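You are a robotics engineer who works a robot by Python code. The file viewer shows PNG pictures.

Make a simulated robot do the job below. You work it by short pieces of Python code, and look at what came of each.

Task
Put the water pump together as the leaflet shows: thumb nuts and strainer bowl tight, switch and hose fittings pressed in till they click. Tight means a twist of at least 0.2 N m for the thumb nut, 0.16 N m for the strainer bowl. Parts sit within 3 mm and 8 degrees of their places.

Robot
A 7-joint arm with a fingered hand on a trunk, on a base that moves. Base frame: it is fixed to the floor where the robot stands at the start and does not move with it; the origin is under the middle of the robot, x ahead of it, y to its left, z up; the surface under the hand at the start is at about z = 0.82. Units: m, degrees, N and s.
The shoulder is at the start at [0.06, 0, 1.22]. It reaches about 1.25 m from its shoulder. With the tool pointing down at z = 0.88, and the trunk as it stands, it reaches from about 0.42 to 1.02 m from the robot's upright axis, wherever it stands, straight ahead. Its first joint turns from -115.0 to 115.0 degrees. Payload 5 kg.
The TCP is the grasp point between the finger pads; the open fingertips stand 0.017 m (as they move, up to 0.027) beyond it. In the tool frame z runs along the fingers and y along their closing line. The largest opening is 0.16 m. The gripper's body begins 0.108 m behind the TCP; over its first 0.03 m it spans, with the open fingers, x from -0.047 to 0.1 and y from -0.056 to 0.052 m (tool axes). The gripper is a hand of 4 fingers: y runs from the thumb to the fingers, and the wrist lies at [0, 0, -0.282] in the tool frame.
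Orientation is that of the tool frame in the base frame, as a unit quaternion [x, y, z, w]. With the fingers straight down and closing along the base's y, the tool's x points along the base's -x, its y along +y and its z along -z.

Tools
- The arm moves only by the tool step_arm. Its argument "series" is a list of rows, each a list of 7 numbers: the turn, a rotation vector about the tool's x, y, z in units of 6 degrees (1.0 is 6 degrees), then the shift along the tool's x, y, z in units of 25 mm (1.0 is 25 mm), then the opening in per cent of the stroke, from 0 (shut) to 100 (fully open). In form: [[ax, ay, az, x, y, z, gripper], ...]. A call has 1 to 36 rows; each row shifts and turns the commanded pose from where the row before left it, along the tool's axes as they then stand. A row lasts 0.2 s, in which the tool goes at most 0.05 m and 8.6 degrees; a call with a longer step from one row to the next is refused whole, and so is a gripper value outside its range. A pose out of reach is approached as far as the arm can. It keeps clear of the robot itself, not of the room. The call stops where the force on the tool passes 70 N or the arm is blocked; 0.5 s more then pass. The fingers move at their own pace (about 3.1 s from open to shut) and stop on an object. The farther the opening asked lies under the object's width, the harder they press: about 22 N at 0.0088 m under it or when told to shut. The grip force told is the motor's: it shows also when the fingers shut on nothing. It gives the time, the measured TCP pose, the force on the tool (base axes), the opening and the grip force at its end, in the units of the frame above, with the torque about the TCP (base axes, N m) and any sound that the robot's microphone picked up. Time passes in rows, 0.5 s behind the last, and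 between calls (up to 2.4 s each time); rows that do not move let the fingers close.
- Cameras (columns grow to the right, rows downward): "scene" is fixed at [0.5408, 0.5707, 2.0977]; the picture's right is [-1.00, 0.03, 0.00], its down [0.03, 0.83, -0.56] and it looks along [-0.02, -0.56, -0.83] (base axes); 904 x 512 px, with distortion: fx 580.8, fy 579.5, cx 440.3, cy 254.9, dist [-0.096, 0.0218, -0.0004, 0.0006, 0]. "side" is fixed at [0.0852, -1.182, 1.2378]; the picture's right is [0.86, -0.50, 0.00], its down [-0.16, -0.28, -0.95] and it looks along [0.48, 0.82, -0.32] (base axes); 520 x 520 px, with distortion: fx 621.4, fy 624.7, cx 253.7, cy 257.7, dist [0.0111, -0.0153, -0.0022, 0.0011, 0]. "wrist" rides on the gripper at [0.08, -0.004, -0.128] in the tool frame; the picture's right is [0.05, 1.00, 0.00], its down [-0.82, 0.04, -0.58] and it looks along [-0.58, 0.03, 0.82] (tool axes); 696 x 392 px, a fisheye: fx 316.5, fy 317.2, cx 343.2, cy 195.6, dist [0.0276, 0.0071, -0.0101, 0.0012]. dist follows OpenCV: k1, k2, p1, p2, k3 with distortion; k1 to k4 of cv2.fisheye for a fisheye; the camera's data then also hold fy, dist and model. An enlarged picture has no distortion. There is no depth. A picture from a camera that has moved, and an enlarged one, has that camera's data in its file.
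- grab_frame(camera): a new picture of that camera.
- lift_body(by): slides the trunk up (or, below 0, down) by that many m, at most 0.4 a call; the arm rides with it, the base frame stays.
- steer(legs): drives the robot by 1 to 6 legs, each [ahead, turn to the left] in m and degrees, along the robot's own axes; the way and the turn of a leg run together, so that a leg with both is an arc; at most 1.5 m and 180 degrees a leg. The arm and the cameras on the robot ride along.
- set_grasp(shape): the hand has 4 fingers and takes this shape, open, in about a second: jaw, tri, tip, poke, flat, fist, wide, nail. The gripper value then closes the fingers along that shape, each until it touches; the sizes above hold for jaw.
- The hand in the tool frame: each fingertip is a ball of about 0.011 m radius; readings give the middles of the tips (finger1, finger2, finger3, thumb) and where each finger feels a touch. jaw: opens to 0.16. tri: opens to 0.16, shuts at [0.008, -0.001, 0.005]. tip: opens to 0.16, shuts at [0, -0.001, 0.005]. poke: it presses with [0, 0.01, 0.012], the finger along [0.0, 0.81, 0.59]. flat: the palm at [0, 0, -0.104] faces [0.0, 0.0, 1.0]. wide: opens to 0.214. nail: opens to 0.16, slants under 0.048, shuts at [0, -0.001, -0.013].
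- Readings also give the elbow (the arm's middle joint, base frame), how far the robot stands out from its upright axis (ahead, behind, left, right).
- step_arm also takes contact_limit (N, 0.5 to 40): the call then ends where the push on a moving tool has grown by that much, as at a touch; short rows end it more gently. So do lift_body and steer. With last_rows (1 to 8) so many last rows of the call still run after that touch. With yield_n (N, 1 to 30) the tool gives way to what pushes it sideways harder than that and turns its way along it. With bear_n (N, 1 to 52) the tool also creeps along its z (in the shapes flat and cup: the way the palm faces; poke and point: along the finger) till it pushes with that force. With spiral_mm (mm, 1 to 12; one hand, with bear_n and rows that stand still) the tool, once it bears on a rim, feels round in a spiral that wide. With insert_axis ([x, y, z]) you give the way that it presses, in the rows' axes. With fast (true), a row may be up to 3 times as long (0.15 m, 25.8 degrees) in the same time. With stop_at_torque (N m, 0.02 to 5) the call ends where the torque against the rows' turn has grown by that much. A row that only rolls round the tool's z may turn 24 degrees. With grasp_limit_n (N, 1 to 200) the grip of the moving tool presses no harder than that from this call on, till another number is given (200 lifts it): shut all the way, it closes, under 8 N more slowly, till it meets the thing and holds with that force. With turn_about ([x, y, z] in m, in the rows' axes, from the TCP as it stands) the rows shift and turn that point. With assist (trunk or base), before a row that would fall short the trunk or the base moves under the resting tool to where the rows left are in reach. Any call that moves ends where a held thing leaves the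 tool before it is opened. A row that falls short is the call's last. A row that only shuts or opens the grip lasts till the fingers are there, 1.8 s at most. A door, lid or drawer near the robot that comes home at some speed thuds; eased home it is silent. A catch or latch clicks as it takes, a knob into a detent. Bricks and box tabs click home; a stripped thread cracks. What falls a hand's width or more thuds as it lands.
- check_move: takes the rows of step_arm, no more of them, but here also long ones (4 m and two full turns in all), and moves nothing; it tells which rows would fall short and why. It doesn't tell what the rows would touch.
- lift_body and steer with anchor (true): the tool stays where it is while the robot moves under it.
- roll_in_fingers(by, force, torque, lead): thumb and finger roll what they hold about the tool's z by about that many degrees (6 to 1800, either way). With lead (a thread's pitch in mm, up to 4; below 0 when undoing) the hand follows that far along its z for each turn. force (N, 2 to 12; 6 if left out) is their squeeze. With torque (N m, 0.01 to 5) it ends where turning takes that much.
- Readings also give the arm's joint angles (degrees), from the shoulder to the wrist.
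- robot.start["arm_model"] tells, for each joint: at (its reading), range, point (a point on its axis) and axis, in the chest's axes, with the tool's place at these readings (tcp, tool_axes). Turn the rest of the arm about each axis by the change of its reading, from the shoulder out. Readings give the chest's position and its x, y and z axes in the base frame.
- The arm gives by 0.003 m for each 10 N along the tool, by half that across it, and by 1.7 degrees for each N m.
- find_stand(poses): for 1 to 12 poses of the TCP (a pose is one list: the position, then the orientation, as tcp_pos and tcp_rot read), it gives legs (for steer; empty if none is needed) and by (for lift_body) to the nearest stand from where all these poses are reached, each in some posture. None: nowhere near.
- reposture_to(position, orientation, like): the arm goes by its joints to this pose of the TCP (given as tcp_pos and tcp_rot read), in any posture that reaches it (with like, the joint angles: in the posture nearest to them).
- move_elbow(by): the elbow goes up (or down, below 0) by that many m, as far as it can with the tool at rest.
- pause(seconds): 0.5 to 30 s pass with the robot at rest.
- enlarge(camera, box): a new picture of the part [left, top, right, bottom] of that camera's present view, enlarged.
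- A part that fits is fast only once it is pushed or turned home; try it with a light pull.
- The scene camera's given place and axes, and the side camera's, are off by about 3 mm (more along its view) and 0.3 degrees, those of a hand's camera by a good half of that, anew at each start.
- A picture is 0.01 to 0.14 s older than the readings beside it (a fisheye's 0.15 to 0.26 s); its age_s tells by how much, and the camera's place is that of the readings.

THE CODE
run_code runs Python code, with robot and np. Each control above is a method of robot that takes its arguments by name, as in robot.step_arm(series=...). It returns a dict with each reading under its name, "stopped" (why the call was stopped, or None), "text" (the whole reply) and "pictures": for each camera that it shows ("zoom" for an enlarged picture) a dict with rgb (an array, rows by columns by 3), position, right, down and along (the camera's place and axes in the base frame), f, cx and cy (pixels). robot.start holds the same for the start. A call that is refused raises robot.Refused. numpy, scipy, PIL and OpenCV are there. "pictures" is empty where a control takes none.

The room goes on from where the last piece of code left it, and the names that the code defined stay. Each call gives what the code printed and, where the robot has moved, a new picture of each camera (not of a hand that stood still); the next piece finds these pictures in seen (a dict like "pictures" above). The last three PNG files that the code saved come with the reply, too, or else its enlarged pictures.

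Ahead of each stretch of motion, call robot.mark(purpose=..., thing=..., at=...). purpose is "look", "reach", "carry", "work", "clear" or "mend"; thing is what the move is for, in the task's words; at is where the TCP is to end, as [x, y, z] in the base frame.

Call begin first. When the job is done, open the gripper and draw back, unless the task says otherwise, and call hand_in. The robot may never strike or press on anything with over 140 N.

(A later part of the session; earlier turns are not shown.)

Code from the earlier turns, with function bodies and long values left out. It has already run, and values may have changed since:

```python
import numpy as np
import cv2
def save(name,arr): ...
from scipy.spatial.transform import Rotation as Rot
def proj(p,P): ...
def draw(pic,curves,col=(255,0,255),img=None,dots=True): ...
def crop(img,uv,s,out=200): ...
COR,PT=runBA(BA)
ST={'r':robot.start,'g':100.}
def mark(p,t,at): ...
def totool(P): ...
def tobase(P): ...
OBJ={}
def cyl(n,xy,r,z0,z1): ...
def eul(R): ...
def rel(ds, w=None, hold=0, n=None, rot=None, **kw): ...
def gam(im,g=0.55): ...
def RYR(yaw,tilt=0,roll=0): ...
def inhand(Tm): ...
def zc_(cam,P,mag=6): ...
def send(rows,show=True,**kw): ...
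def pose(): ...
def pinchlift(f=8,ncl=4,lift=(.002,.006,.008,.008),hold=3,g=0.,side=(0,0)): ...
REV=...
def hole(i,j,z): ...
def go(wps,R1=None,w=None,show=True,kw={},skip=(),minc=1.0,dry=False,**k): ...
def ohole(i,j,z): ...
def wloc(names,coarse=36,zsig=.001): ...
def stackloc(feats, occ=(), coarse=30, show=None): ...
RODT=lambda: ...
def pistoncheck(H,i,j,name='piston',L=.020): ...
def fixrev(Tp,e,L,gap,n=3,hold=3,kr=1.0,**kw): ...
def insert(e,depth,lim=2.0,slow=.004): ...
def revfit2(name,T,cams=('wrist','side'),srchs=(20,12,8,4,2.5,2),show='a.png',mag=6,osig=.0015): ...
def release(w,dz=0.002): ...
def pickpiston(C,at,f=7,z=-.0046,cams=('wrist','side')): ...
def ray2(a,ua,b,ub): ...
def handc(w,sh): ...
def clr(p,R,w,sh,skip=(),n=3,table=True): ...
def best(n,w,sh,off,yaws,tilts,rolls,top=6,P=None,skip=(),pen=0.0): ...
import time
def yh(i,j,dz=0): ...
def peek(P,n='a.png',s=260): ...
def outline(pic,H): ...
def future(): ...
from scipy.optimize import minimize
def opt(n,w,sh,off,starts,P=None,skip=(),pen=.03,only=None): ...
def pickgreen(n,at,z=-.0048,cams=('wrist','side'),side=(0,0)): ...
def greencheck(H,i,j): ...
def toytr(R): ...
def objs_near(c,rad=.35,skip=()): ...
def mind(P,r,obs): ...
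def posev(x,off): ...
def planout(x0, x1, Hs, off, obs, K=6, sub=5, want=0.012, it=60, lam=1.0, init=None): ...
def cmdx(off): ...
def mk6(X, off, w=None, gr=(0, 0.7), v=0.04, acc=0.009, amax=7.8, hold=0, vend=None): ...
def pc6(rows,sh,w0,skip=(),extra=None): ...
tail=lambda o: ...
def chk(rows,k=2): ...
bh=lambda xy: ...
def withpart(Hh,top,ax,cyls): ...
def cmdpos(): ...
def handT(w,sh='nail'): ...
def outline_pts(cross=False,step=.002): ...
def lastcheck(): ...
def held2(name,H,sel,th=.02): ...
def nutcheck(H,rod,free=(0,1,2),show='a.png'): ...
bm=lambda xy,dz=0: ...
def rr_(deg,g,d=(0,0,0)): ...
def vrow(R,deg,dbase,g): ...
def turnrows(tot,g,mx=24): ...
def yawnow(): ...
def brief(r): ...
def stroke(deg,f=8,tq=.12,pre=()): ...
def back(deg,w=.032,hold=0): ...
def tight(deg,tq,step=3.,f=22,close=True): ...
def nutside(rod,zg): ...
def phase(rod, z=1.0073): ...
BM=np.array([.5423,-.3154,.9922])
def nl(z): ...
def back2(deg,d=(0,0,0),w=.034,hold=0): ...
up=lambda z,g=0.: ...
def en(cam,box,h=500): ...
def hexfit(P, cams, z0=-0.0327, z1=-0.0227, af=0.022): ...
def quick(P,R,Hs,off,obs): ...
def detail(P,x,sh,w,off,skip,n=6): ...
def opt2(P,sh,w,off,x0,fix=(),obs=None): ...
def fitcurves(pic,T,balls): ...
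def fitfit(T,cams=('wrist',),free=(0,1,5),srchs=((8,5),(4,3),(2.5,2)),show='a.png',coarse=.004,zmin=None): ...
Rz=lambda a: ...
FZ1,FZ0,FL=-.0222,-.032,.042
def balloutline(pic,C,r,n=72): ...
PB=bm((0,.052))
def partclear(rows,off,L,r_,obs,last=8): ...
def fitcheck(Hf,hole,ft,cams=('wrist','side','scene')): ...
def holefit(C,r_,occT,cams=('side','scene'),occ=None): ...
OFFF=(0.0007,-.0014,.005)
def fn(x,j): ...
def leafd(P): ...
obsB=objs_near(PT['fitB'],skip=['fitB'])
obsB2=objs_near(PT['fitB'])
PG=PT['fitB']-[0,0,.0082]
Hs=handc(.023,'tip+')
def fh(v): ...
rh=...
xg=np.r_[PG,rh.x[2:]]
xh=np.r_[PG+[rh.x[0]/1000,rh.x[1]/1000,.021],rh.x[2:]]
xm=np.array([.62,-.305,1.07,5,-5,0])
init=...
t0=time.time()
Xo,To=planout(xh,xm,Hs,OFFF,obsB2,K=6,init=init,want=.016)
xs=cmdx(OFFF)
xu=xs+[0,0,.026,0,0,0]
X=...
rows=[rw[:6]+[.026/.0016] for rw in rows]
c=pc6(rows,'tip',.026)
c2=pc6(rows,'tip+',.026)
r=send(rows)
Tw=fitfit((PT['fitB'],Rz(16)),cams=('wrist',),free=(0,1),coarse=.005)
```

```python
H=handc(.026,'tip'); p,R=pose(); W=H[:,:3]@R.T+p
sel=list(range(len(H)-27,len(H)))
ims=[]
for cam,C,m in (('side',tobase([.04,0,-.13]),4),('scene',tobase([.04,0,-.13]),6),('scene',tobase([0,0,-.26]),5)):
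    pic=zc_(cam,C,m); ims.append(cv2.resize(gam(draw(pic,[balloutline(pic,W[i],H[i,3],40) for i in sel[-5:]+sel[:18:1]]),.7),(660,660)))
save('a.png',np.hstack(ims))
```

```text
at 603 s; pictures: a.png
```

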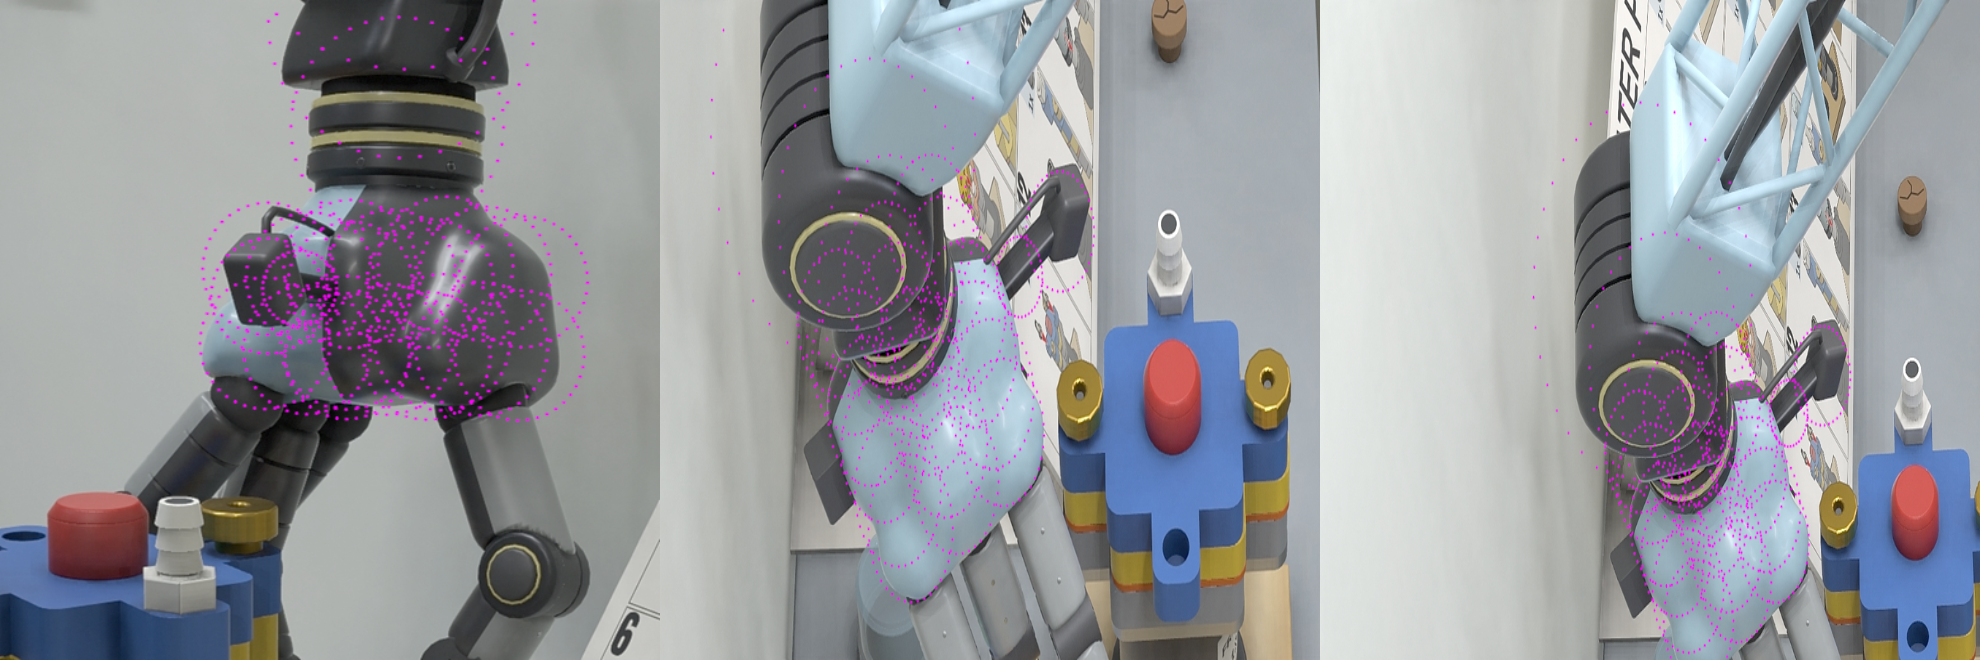

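```python
xs=cmdx(OFFF); xh2=xh+[0,.0005,.001,0,0,0]
X=[xs,[.651,-.3185,.893,28.3,-14.4,-4.8],xh2]
rows=mk6(X,OFFF,hold=3,v=.012,acc=.004); print(len(rows),pc6(rows,'tip',.026))
r=send(rows,contact_limit=3)
Tw=fitfit((PT['fitB'],Rz(16)),cams=('wrist',),free=(0,1),coarse=.005)
Tw2=fitfit(Tw,cams=('wrist',),free=(0,1,2),coarse=0,show=None)
print(Tw[0]-PT['fitB'], 'grip point in tool',totool(Tw2[0]-[0,0,.0082])*1000)
```

```text
10 [(7.7, 'leaflet', 6), (8.1, 'wall', 6), (8.7, 'fitB', 6), (10.0, 'blue', 6), (10.3, 'grey', 6), (12.4, 'orange', 5)]
t 606.2 p [ 0.6467 -0.3308  0.8806] ypr [26.47 15.23 -2.08] F [0.2, 0.3, 0.2] T [0.0, -0.03, 0.0] w 0.0258 ff 0.1 stop None
    mean force: [-0.28, 0.0, -0.17]
    fingertips: [[0.0297, 0.1251, -0.0147], [0.0002, 0.024, 0.0074], [-0.0301, 0.1251, -0.0149], [0.0009, -0.0261, 0.0041]]
    joint angles: [31.4, 50.8, 10.5, 95.0, -29.6, 47.1, -118.1]
    joints allow a turn about the tool's z of: [360.0, -70.0]
    meas-cmd mm [-0.2 -0.2  0.3] cmd ypr [26.19 15.78 -2.12]
fit top [ 0.645  -0.3366  0.862 ] lean [0. 0.] flat 16.0 q 0.9 in tool [-1.  -3.8 19.2]
fit top [ 0.645  -0.3366  0.8621] lean [0. 0.] flat 16.0 q 0.86 in tool [-0.9 -3.8 19.1]
[-0.0002 -0.0009  0.    ] grip point in tool [-3.0772 -3.5329 27.0343]
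at 606 s; pictures: scene, wrist, side, a.png
```

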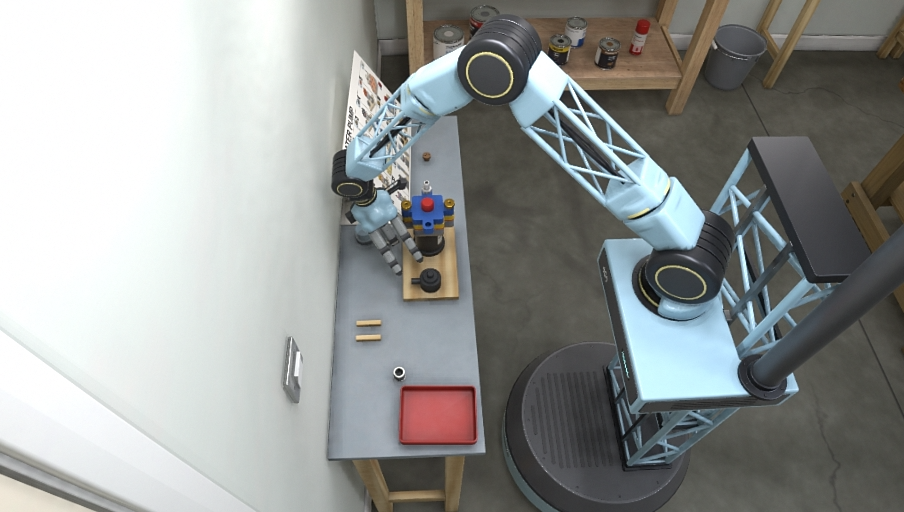

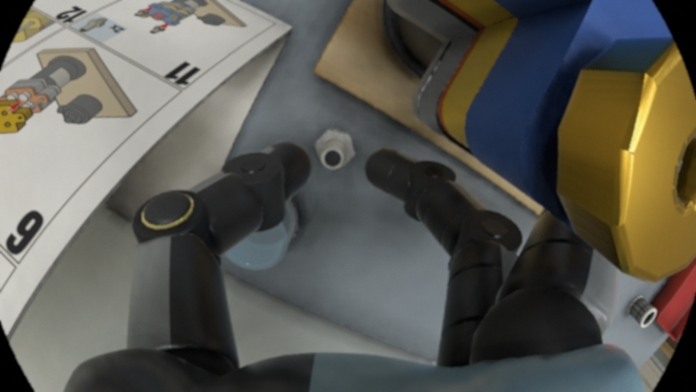

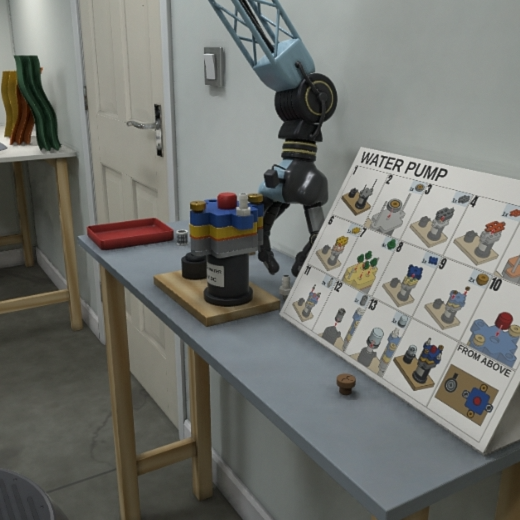

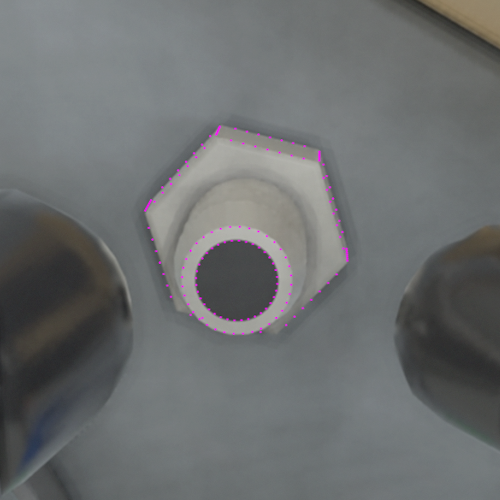

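```python
p,R=pose(); d=R@(totool(Tw2[0]-[0,0,.0082])-np.array([.0009,-.0014,.005])); print(d*1000)
d[:2]*=.85
r=rel([(d*[1,1,0]+[0,0,-.010],3),((0,0,d[2]+.010),4)],hold=3,contact_limit=3)
Tw=fitfit((PT['fitB'],Rz(16)),cams=('wrist',),free=(0,1),coarse=.004)
Tw2=fitfit(Tw,cams=('wrist',),free=(0,1,2),coarse=0,show=None)
print('grip point in tool',totool(Tw2[0]-[0,0,.0082])*1000,totool(Tw[0]-[0,0,.0082])*1000)
```

```text
[ -0.4176  -3.4843 -22.2162]
t 608.5 p [ 0.646  -0.3336  0.8585] ypr [26.39 15.3  -2.12] F [0.4, 0.0, -0.6] T [0.0, 0.0, 0.01] w 0.0258 ff 0.0 stop None
    mean force: [0.02, -0.01, 0.48]
    fingertips: [[0.0297, 0.1251, -0.0147], [0.0002, 0.024, 0.0074], [-0.0301, 0.1251, -0.0149], [0.0009, -0.0261, 0.0041]]
    joint angles: [31.2, 52.8, 9.9, 94.3, -30.2, 45.7, -117.7]
    joints allow a turn about the tool's z of: [360.0, -70.0]
    meas-cmd mm [-0.6 -0.1  0.3] cmd ypr [26.19 15.78 -2.12]
fit top [ 0.6446 -0.3356  0.862 ] lean [0. 0.] flat 16.0 q 0.68 in tool [ 3.  -1.3 -2.8]
fit top [ 0.6444 -0.3358  0.8631] lean [0. 0.] flat 16.0 q 0.82 in tool [ 3.5 -1.4 -3.8]
grip point in tool [ 1.3438 -1.0953  4.064 ] [ 0.8051 -0.9954  5.1002]
at 608 s; pictures: scene, wrist, side, a.png
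```

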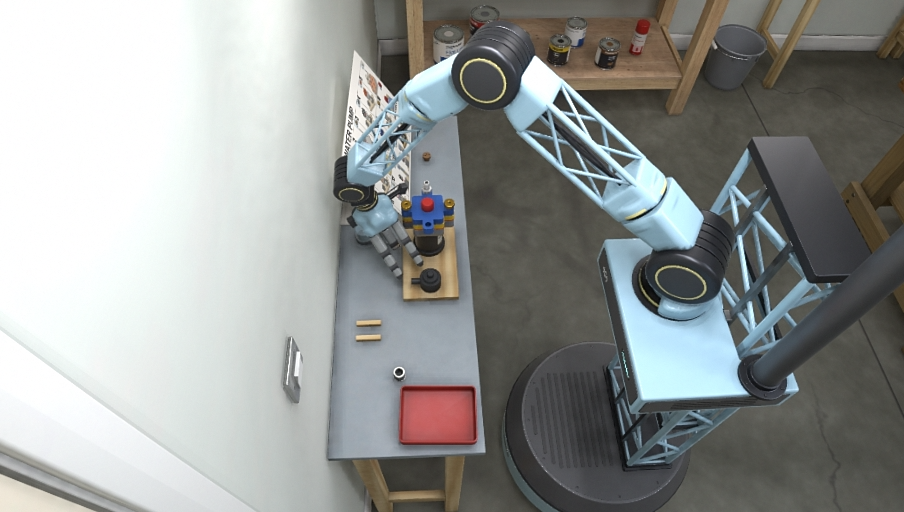

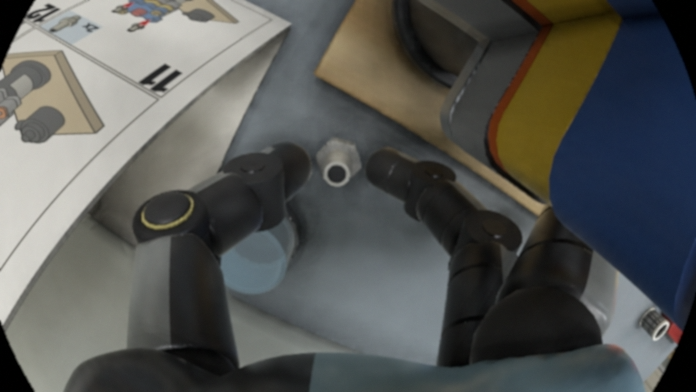

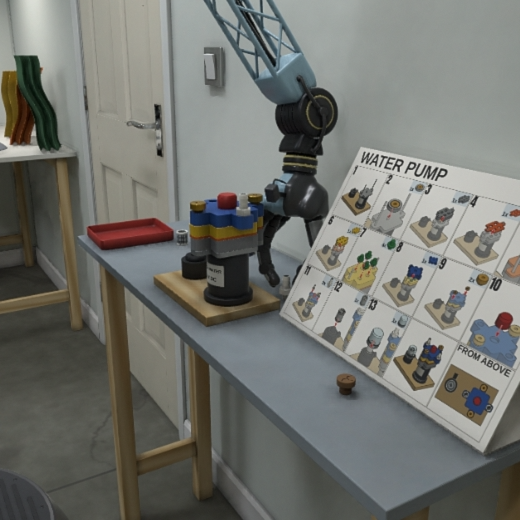

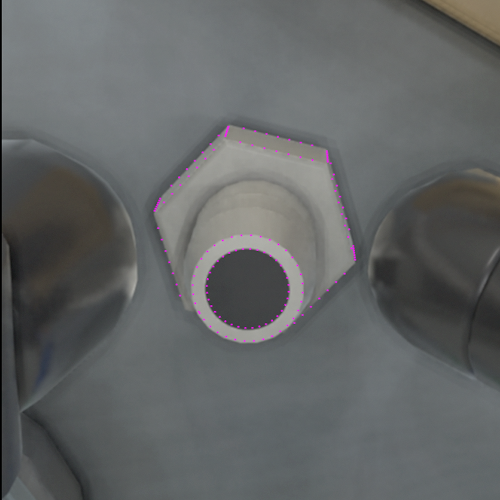

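```python
mark('carry','hose fitting',PB+[0,0,.035])
r=send([[0,0,0,0,0,0,.020/.0016]],show=False)
r=pinchlift(f=7,ncl=5,lift=(.002,.004,.006),hold=3,side=(.0005,.0025))
OBJ['fitB']=[]
Tw=fitfit((tobase([.0032,-.0013,-.003]),Rz(16)),free=(0,1,2,3,4,5),coarse=.003)
```

```text
t 612.5 p [ 0.6471 -0.3306  0.8709] ypr [26.34 15.25 -2.11] F [0.2, 1.0, 0.7] T [0.01, 0.03, 0.06] w 0.0115 ff 6.6 stop None
    mean force: [-0.16, -0.11, -0.11]
    fingertips: [[0.0295, 0.0969, 0.0038], [-0.0004, 0.0151, 0.0059], [-0.0298, 0.0942, 0.0039], [-0.0005, -0.017, 0.0039]]
    touch: [-, [-0.0012, 0.008, 0.0056], -, [0.0009, -0.0071, 0.0033]]
    joint angles: [31.3, 51.7, 10.2, 94.7, -29.9, 46.4, -117.8]
    joints allow a turn about the tool's z of: [360.0, -70.0]
    meas-cmd mm [0.1 0.4 0.9] cmd ypr [26.19 15.78 -2.12]
fit top [ 0.6447 -0.3322  0.878 ] lean [-1.24 -0.85] flat 13.4 q 0.83 in tool [ 4.6 -0.6 -6.1]
at 613 s; pictures: scene, wrist, side, a.png
```

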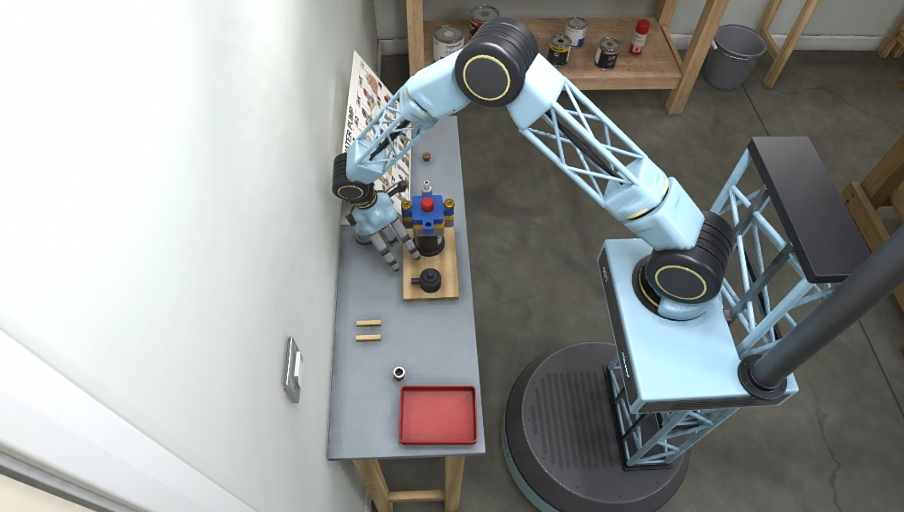

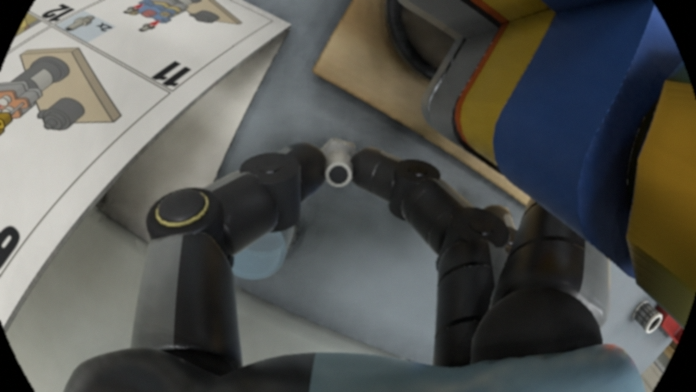

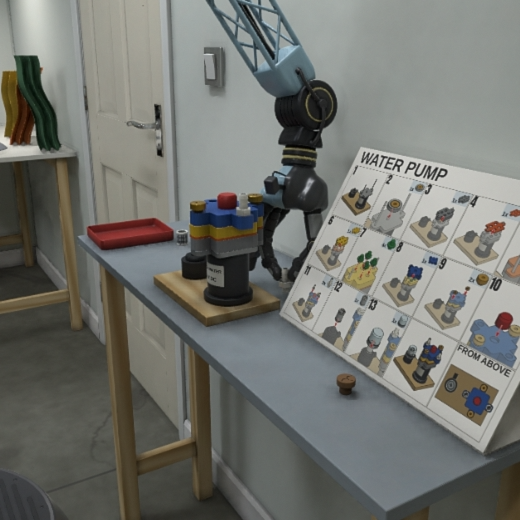

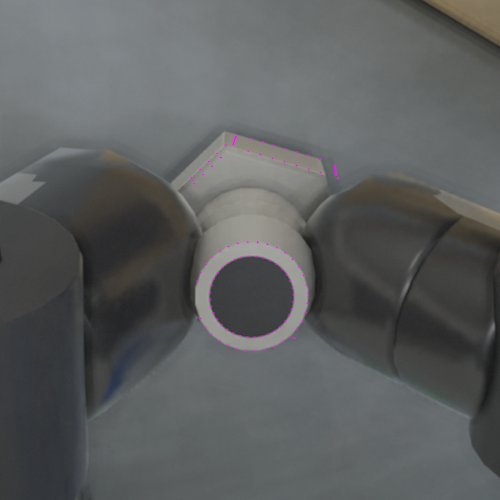

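```python
Tw=fitfit((tobase([.0035,-.001,-.004]),Rot.from_euler('xyz',[0,1.5,16],degrees=True).as_matrix()),free=(0,1,3,4,5),srchs=((14,10),(6,4),(2.5,2)),coarse=.002)
Hf=inhand(Tw); off=Hf[0]; xs=cmdx(off); print(xs); o=xs[3:]
tg=PB+[0,0,FL+.004]; dz=np.array([0,0,.0082,0,0,0])
X=[xs,np.array([.651,-.3185,.897,28.3,-14.8,-4.])+dz,np.array([.650,-.308,.935,28,-14.2,-4.5])+dz,np.array([.641,-.298,.995,28,-14.2,-3])+dz,np.array([.618,-.280,1.050,31,-15,-2.3])+dz,np.r_[tg[0]+.018,tg[1]-.001,tg[2]+.019,o[0]+12,o[1:]],np.r_[tg,o[0]+14,o[1:]]]
rows=mk6(X,off,hold=3,v=.028,acc=.006,vend=(.004,.006)); c=pc6(rows,'tip+',.0115); print(len(rows),c)
print(partclear(rows,off,FL,.012,objs_near(BM,.6),4))
print(robot.check_move(series=rows)['text'][:100])
```

```text
fit top [ 0.6453 -0.3319  0.8757] lean [-1.68  2.38] flat 12.7 q 0.83 in tool [ 3.4 -0.5 -4.1]
[  0.6453  -0.3323   0.8748  26.7631 -15.7922  -2.0372]
20 [(8.3, 'wall', 0), (10.7, 'blue', 0), (10.9, 'nutF', 0), (11.1, 'grey', 0), (12.6, 'flange', 0), (14.6, 'orange', 1)]
[12. 23. 39. 34. 32. 27. 22. 18. 22. 22. 19. 18. 14.  9.  4.  1.]
every row is in reach
fingertips at the last pose, as now bent (base frame): [[0.456, -0.209, 1.034]
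at 613 s; pictures: scene, wrist, side, a.png
```

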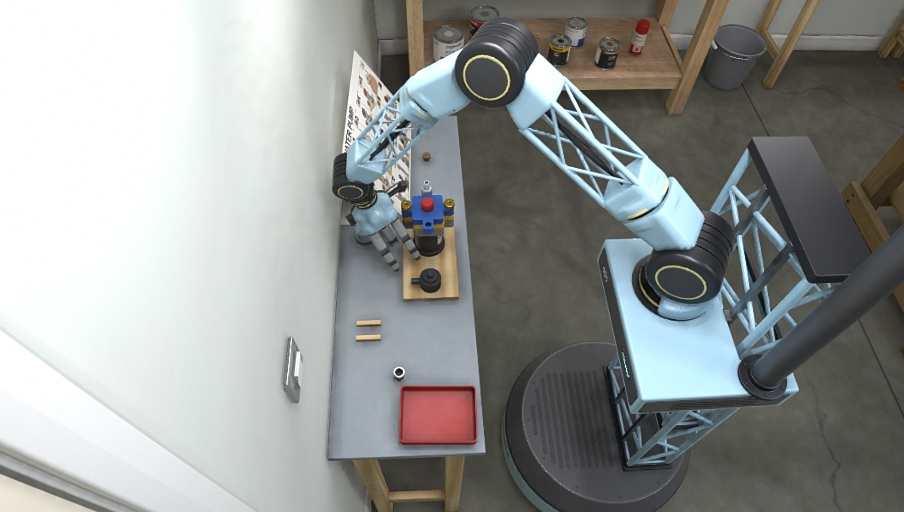

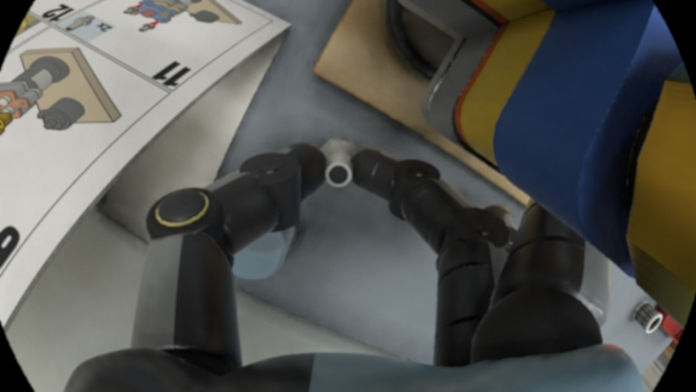

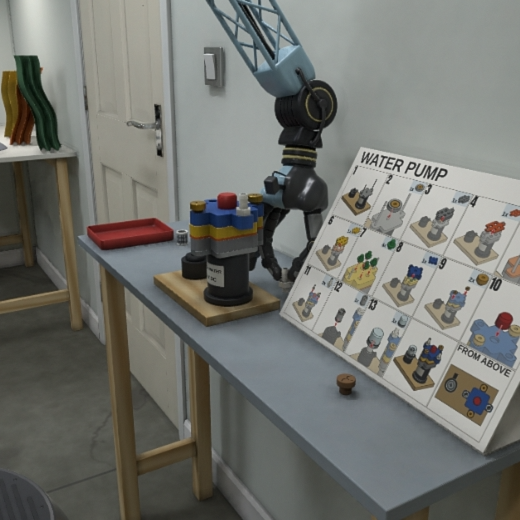

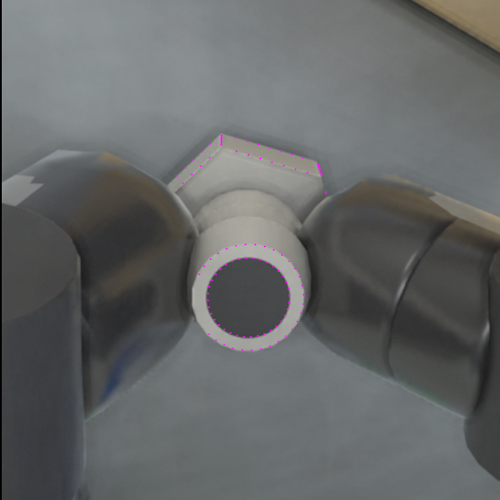

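```python
ax=Tw[1][:,2]; rv=np.cross(ax,[0,0,1]); Rfix=Rot.from_rotvec(rv*.85).as_matrix()
Rf=Rz(17)@Rfix@ST['cmd'][1]; a=toytr(Rf); of=np.array([a[0],-a[2],a[1]]); print(of, np.abs(RYR(*of)-Rf).max())
X[-2]=np.r_[X[-2][:3],of-[2,0,0]]; X[-1]=np.r_[tg,of]
rows=mk6(X,off,hold=3,v=.028,acc=.006,vend=(.004,.006)); c=pc6(rows,'tip+',.0115); print(len(rows),c)
assert c[0][0]>7
r=send(rows)
p,R=pose()
Tq=fitfit((p+R@Hf[0],R@Hf[1]),cams=('side','scene'),free=(0,1,2,3,4,5),coarse=.003)
peek(PB+[0,0,.012],'c.png')
h=holefit(PB,.00737,Tq)
print('stem bottom - hole',np.round((Tq[0]-Tq[1][:,2]*FL-h)*1000,2))
```

```text
[ 43.7682 -16.1547   0.4133] 2.55351295663786e-15
20 [(8.3, 'wall', 0), (10.7, 'blue', 0), (10.9, 'nutF', 0), (11.1, 'grey', 0), (12.6, 'flange', 0), (14.7, 'orange', 1)]
t 616.6 p [ 0.5427 -0.2618  1.0346] ypr [44.19 16.05  0.42] F [-0.4, -0.4, -0.1] T [0.0, 0.02, 0.01] w 0.0115 ff 6.9 stop None
    mean force: [0.36, 0.26, -0.13]
    fingertips: [[0.0303, 0.0947, 0.0055], [-0.0004, 0.0151, 0.0059], [-0.0298, 0.0942, 0.0039], [-0.0005, -0.017, 0.0039]]
    touch: [-, [-0.0016, 0.007, 0.0049], -, [0.0008, -0.0065, 0.004]]
    joint angles: [35.1, 28.1, 17.0, 115.7, -29.7, 49.3, -131.5]
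    joints allow a turn about the tool's z of: [360.0, -70.0]
    meas-cmd mm [-0.4 -0.3  1.2] cmd ypr [43.89 16.15  0.43]
fit top [ 0.5455 -0.2548  1.0367] lean [0.68 1.64] flat 29.6 q 0.85 in tool [-6.   3.2 -3.9]
hole [ 0.5414 -0.2643  0.9922] 1.0 [48, 0]
stem bottom - hole [3.62 8.3  2.57]
at 617 s; pictures: scene, wrist, side, a.png, c.png, b.png
```

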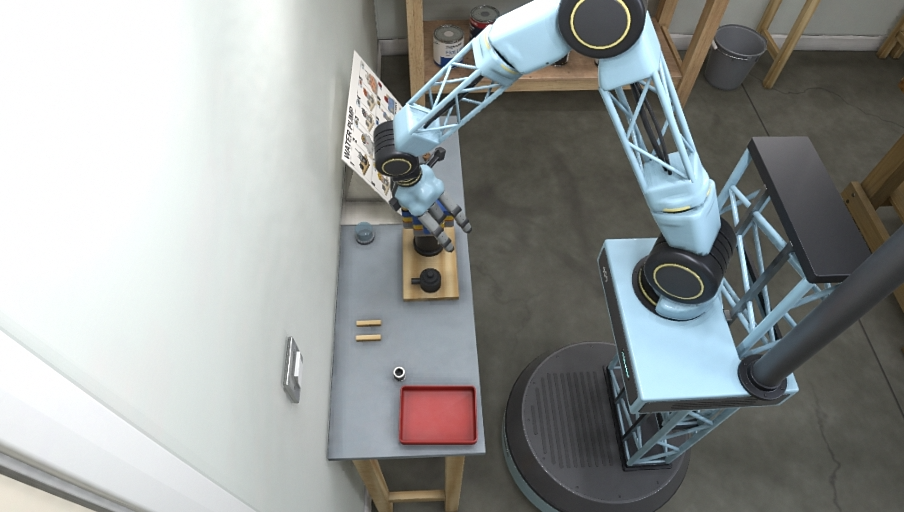

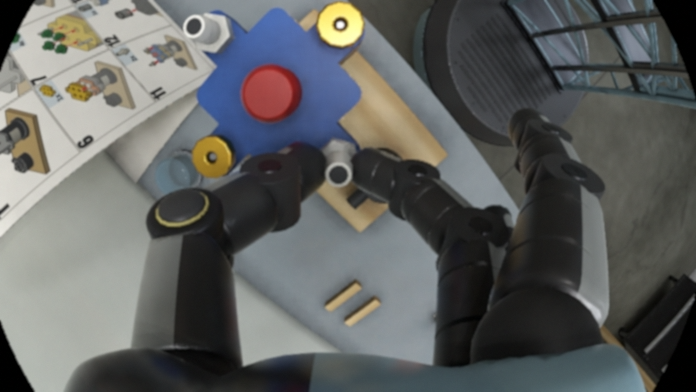

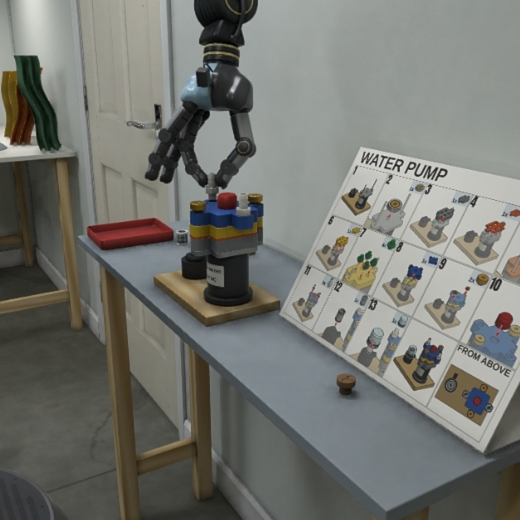

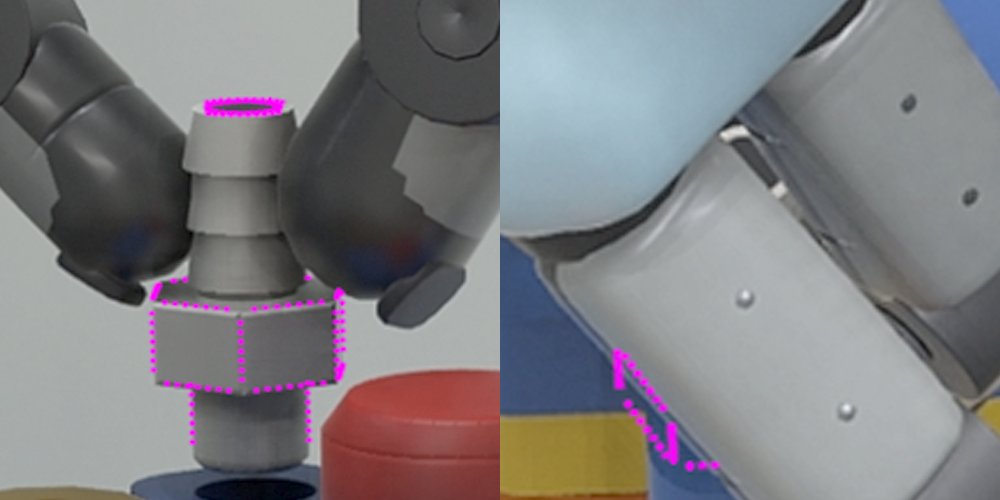

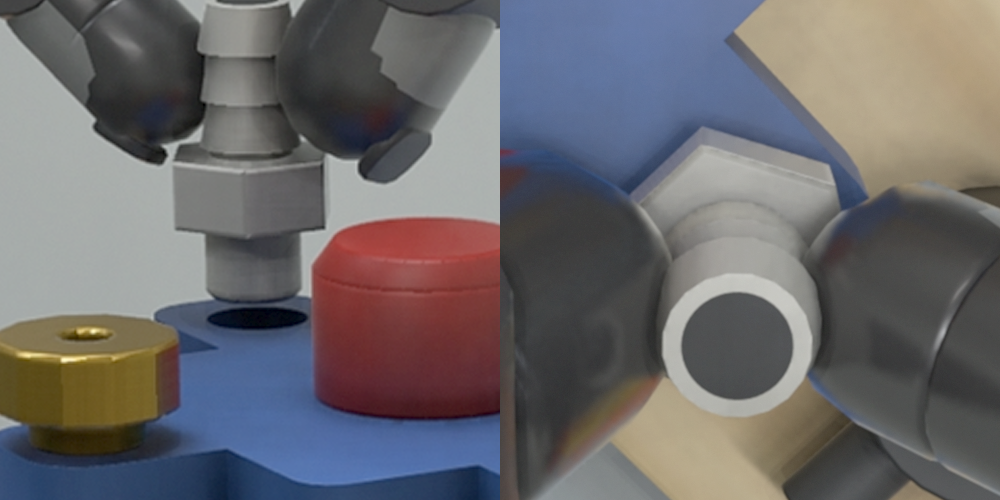

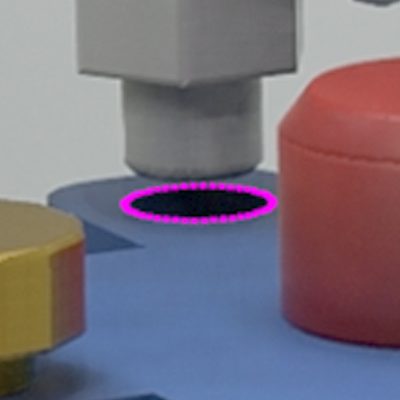

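```python
ft=[(np.r_[.5428,-.3674,1.0243],.0044),(np.r_[PT['rodN'][:2],1.0071],.004),(np.r_[PT['rodF'][:2],1.0070],.004),(np.r_[BM[:2],1.0141],.0132)]
p,R=pose(); Tn=(p+R@Hf[0],R@Hf[1])
stackloc(ft,[(Tn,REV['fit'])],show='b.png')
p,R=pose(); Tn=(p+R@Hf[0],R@Hf[1])
Tp=fitfit(Tn,cams=('wrist','side'),free=(0,1,2,3,4,5),coarse=.002)
e=Tp[0]-Tp[1][:,2]*FL-PB; print('stem bottom - hole',np.round(e*1000,2),'side lat',round(e@[.86,-.5,0]*1000,2),PB)
```

```text
stackloc [ 0.23 -0.6   1.8 ] q 0.78 n 4 true-cmd [-0.6  0.3 -0.6]
fit top [ 0.5412 -0.2633  1.0387] lean [-0.07  0.31] flat 31.3 q 0.85 in tool [ 3.9 -0.5 -5. ]
stem bottom - hole [-0.73 -0.11  4.52] side lat -0.58 [ 0.542  -0.2634  0.9922]
at 617 s; pictures: b.png, a.png
```

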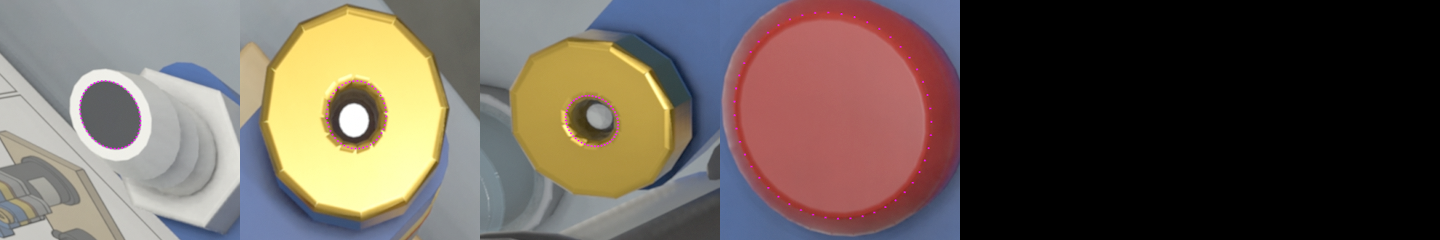

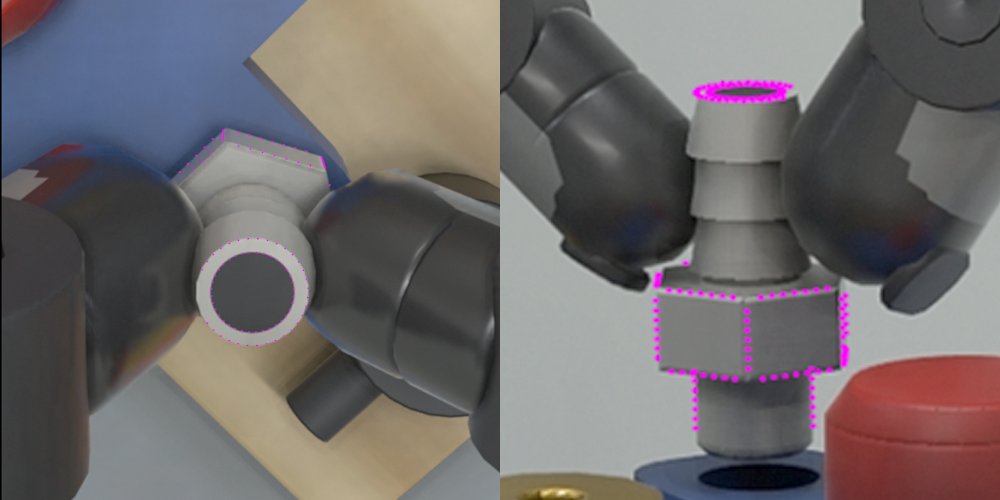

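```python
r=rel([((.0005,0,-.0015),2),((0,0,-.0145),9)],hold=1,contact_limit=2.5)
Tq=fitfit((PB+[0,0,.033],Rz(31)),cams=('side',),free=(0,2),srchs=((14,8),(5,3),(2.5,2)),coarse=0,zmin=.9935); print((Tq[0]-PB)*1000)
peek(PB+[0,0,.012],'b.png')
```

```text
t 619.4 p [ 0.5418 -0.2615  1.0199] ypr [44.23 16.07  0.4 ] F [2.8, 0.7, -1.0] T [-0.01, -0.02, 0.0] w 0.0116 ff 7.1 stop stopped in row 12: the force on the tool changed by as much as was asked; the commanded pose now lies on the row's line, as far along as the tool got
    fingertips: [[0.0303, 0.0947, 0.0055], [-0.0004, 0.0151, 0.0059], [-0.0298, 0.0942, 0.0039], [-0.0003, -0.0173, 0.004]]
    touch: [-, [-0.0008, 0.005, 0.0052], -, [0.0014, -0.0065, 0.0047]]
    joint angles: [34.7, 29.2, 16.5, 116.1, -30.6, 47.8, -130.6]
    joints allow a turn about the tool's z of: [360.0, -70.0]
    heard: snap
    stopped in row 12: the force on the tool changed by as much as was asked; the commanded pose now lies on the row's line, as far along as the tool got
    meas-cmd mm [-1.9  0.1  0. ] cmd ypr [43.89 16.15  0.43]
fit top [ 0.5416 -0.2634  1.0242] lean [0. 0.] flat 31.0 q 0.59 in tool [ 2.6 -1.2 -3.7]
[-0.4304  0.     31.9681]
at 619 s; pictures: scene, wrist, side, a.png, b.png
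```

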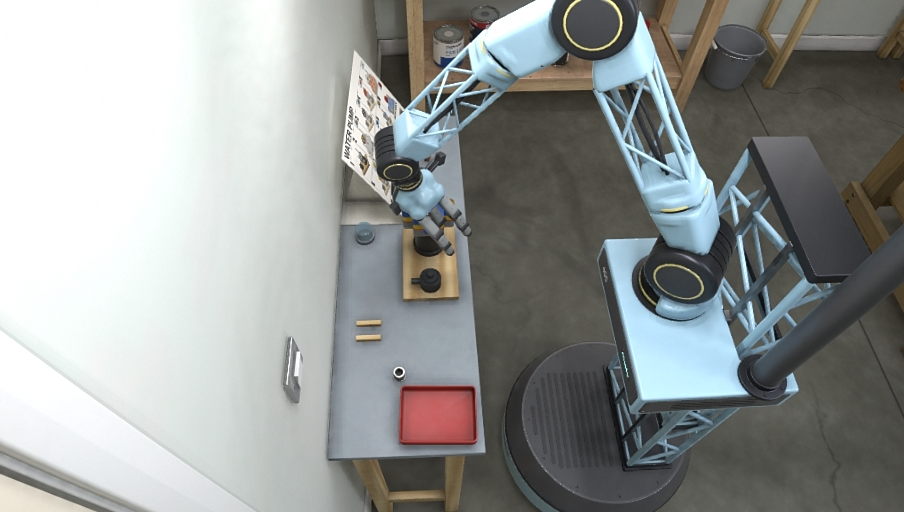

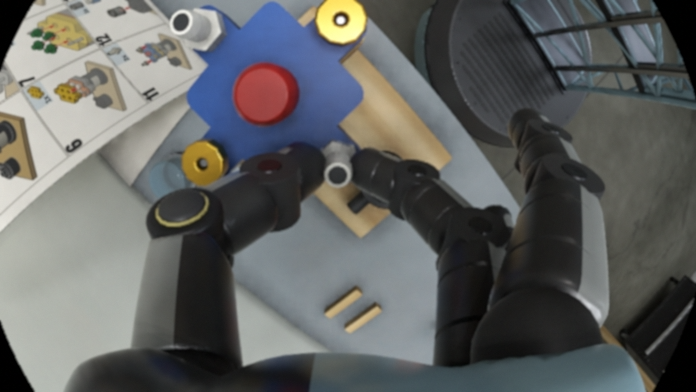

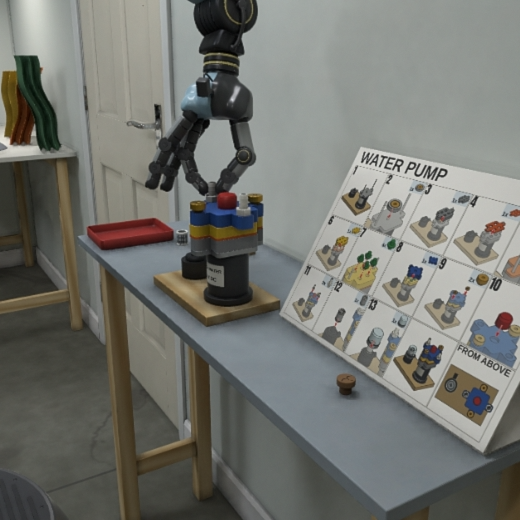

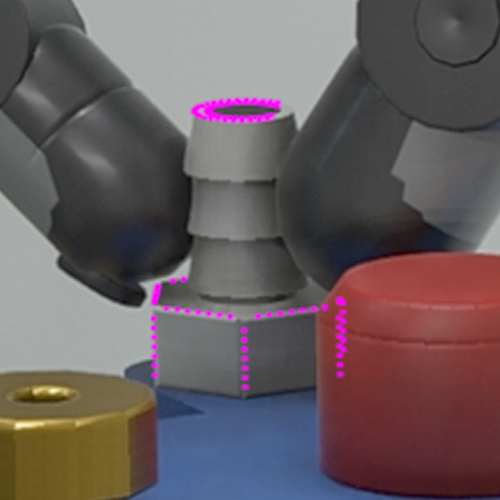

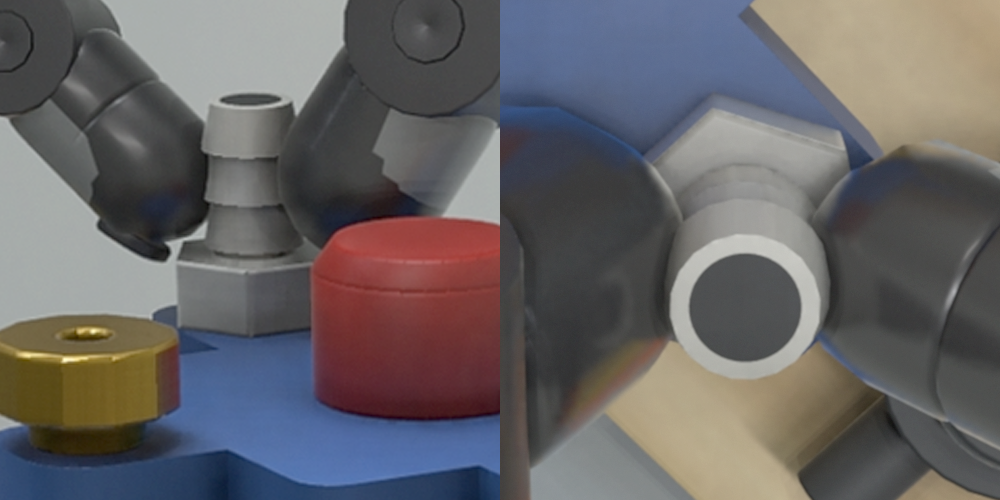

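```python
mark('work','hose fitting',pose()[0]+[0,0,.001])
ST['cmd']=(cmdpos(),ST['cmd'][1])
r=rel([((0,0,.0022),3)],hold=2)
Tq=fitfit((PB+[0,0,.032],Rz(31)),cams=('side',),free=(0,2),coarse=0,zmin=.9935,show=None); print((Tq[0]-PB)*1000)
OBJ['fitB']=[]; cyl('fitB',PB,.0127,.9923,1.0023); cyl('fitB',PB,.0072,.9923,1.0243)
def zz_(cam,P,size,out=500,g=.7):
    pic=zc_(cam,P); return gam(crop(pic['rgb'],proj(pic,P)[0],size*pic['f']/np.linalg.norm(P-pic['position']),out),g)
S0=np.array([.5392,-.1925,.875])
save('a.png',np.vstack([np.hstack([zz_('scene',PT['screen']-[0,0,.015],.06),zz_('side',PT['screen']-[0,0,.015],.06),zz_('scene',PT['bowl']-[0,0,.02],.08)]),np.hstack([zz_('scene',S0,.08),zz_('side',S0,.08),zz_('wrist',PT['bowl']-[0,0,.02],.08)])]))
```

```text
t 620.5 p [ 0.5429 -0.2624  1.0202] ypr [44.3  15.99  0.44] F [3.7, 1.8, -4.0] T [0.03, -0.01, -0.02] w 0.0115 ff 7.1 stop None
    mean force: [3.39, 1.93, -3.89]
    fingertips: [[0.0303, 0.0947, 0.0055], [-0.0004, 0.0151, 0.0059], [-0.0298, 0.0942, 0.0039], [-0.0003, -0.0173, 0.004]]
    touch: [-, [-0.0009, 0.0059, 0.0048], -, [0.001, -0.0067, 0.0044]]
    joint angles: [34.8, 29.2, 16.6, 116.0, -30.5, 47.9, -130.8]
    joints allow a turn about the tool's z of: [360.0, -70.0]
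    meas-cmd mm [ 1.4 -0.1 -1.8] cmd ypr [43.89 16.15  0.43]
fit top [ 0.5416 -0.2634  1.0242] lean [0. 0.] flat 31.0 q 0.64 in tool [ 2.7  0.3 -3.3]
[-0.4381  0.     31.9683]
at 621 s; pictures: scene, wrist, side, a.png
```

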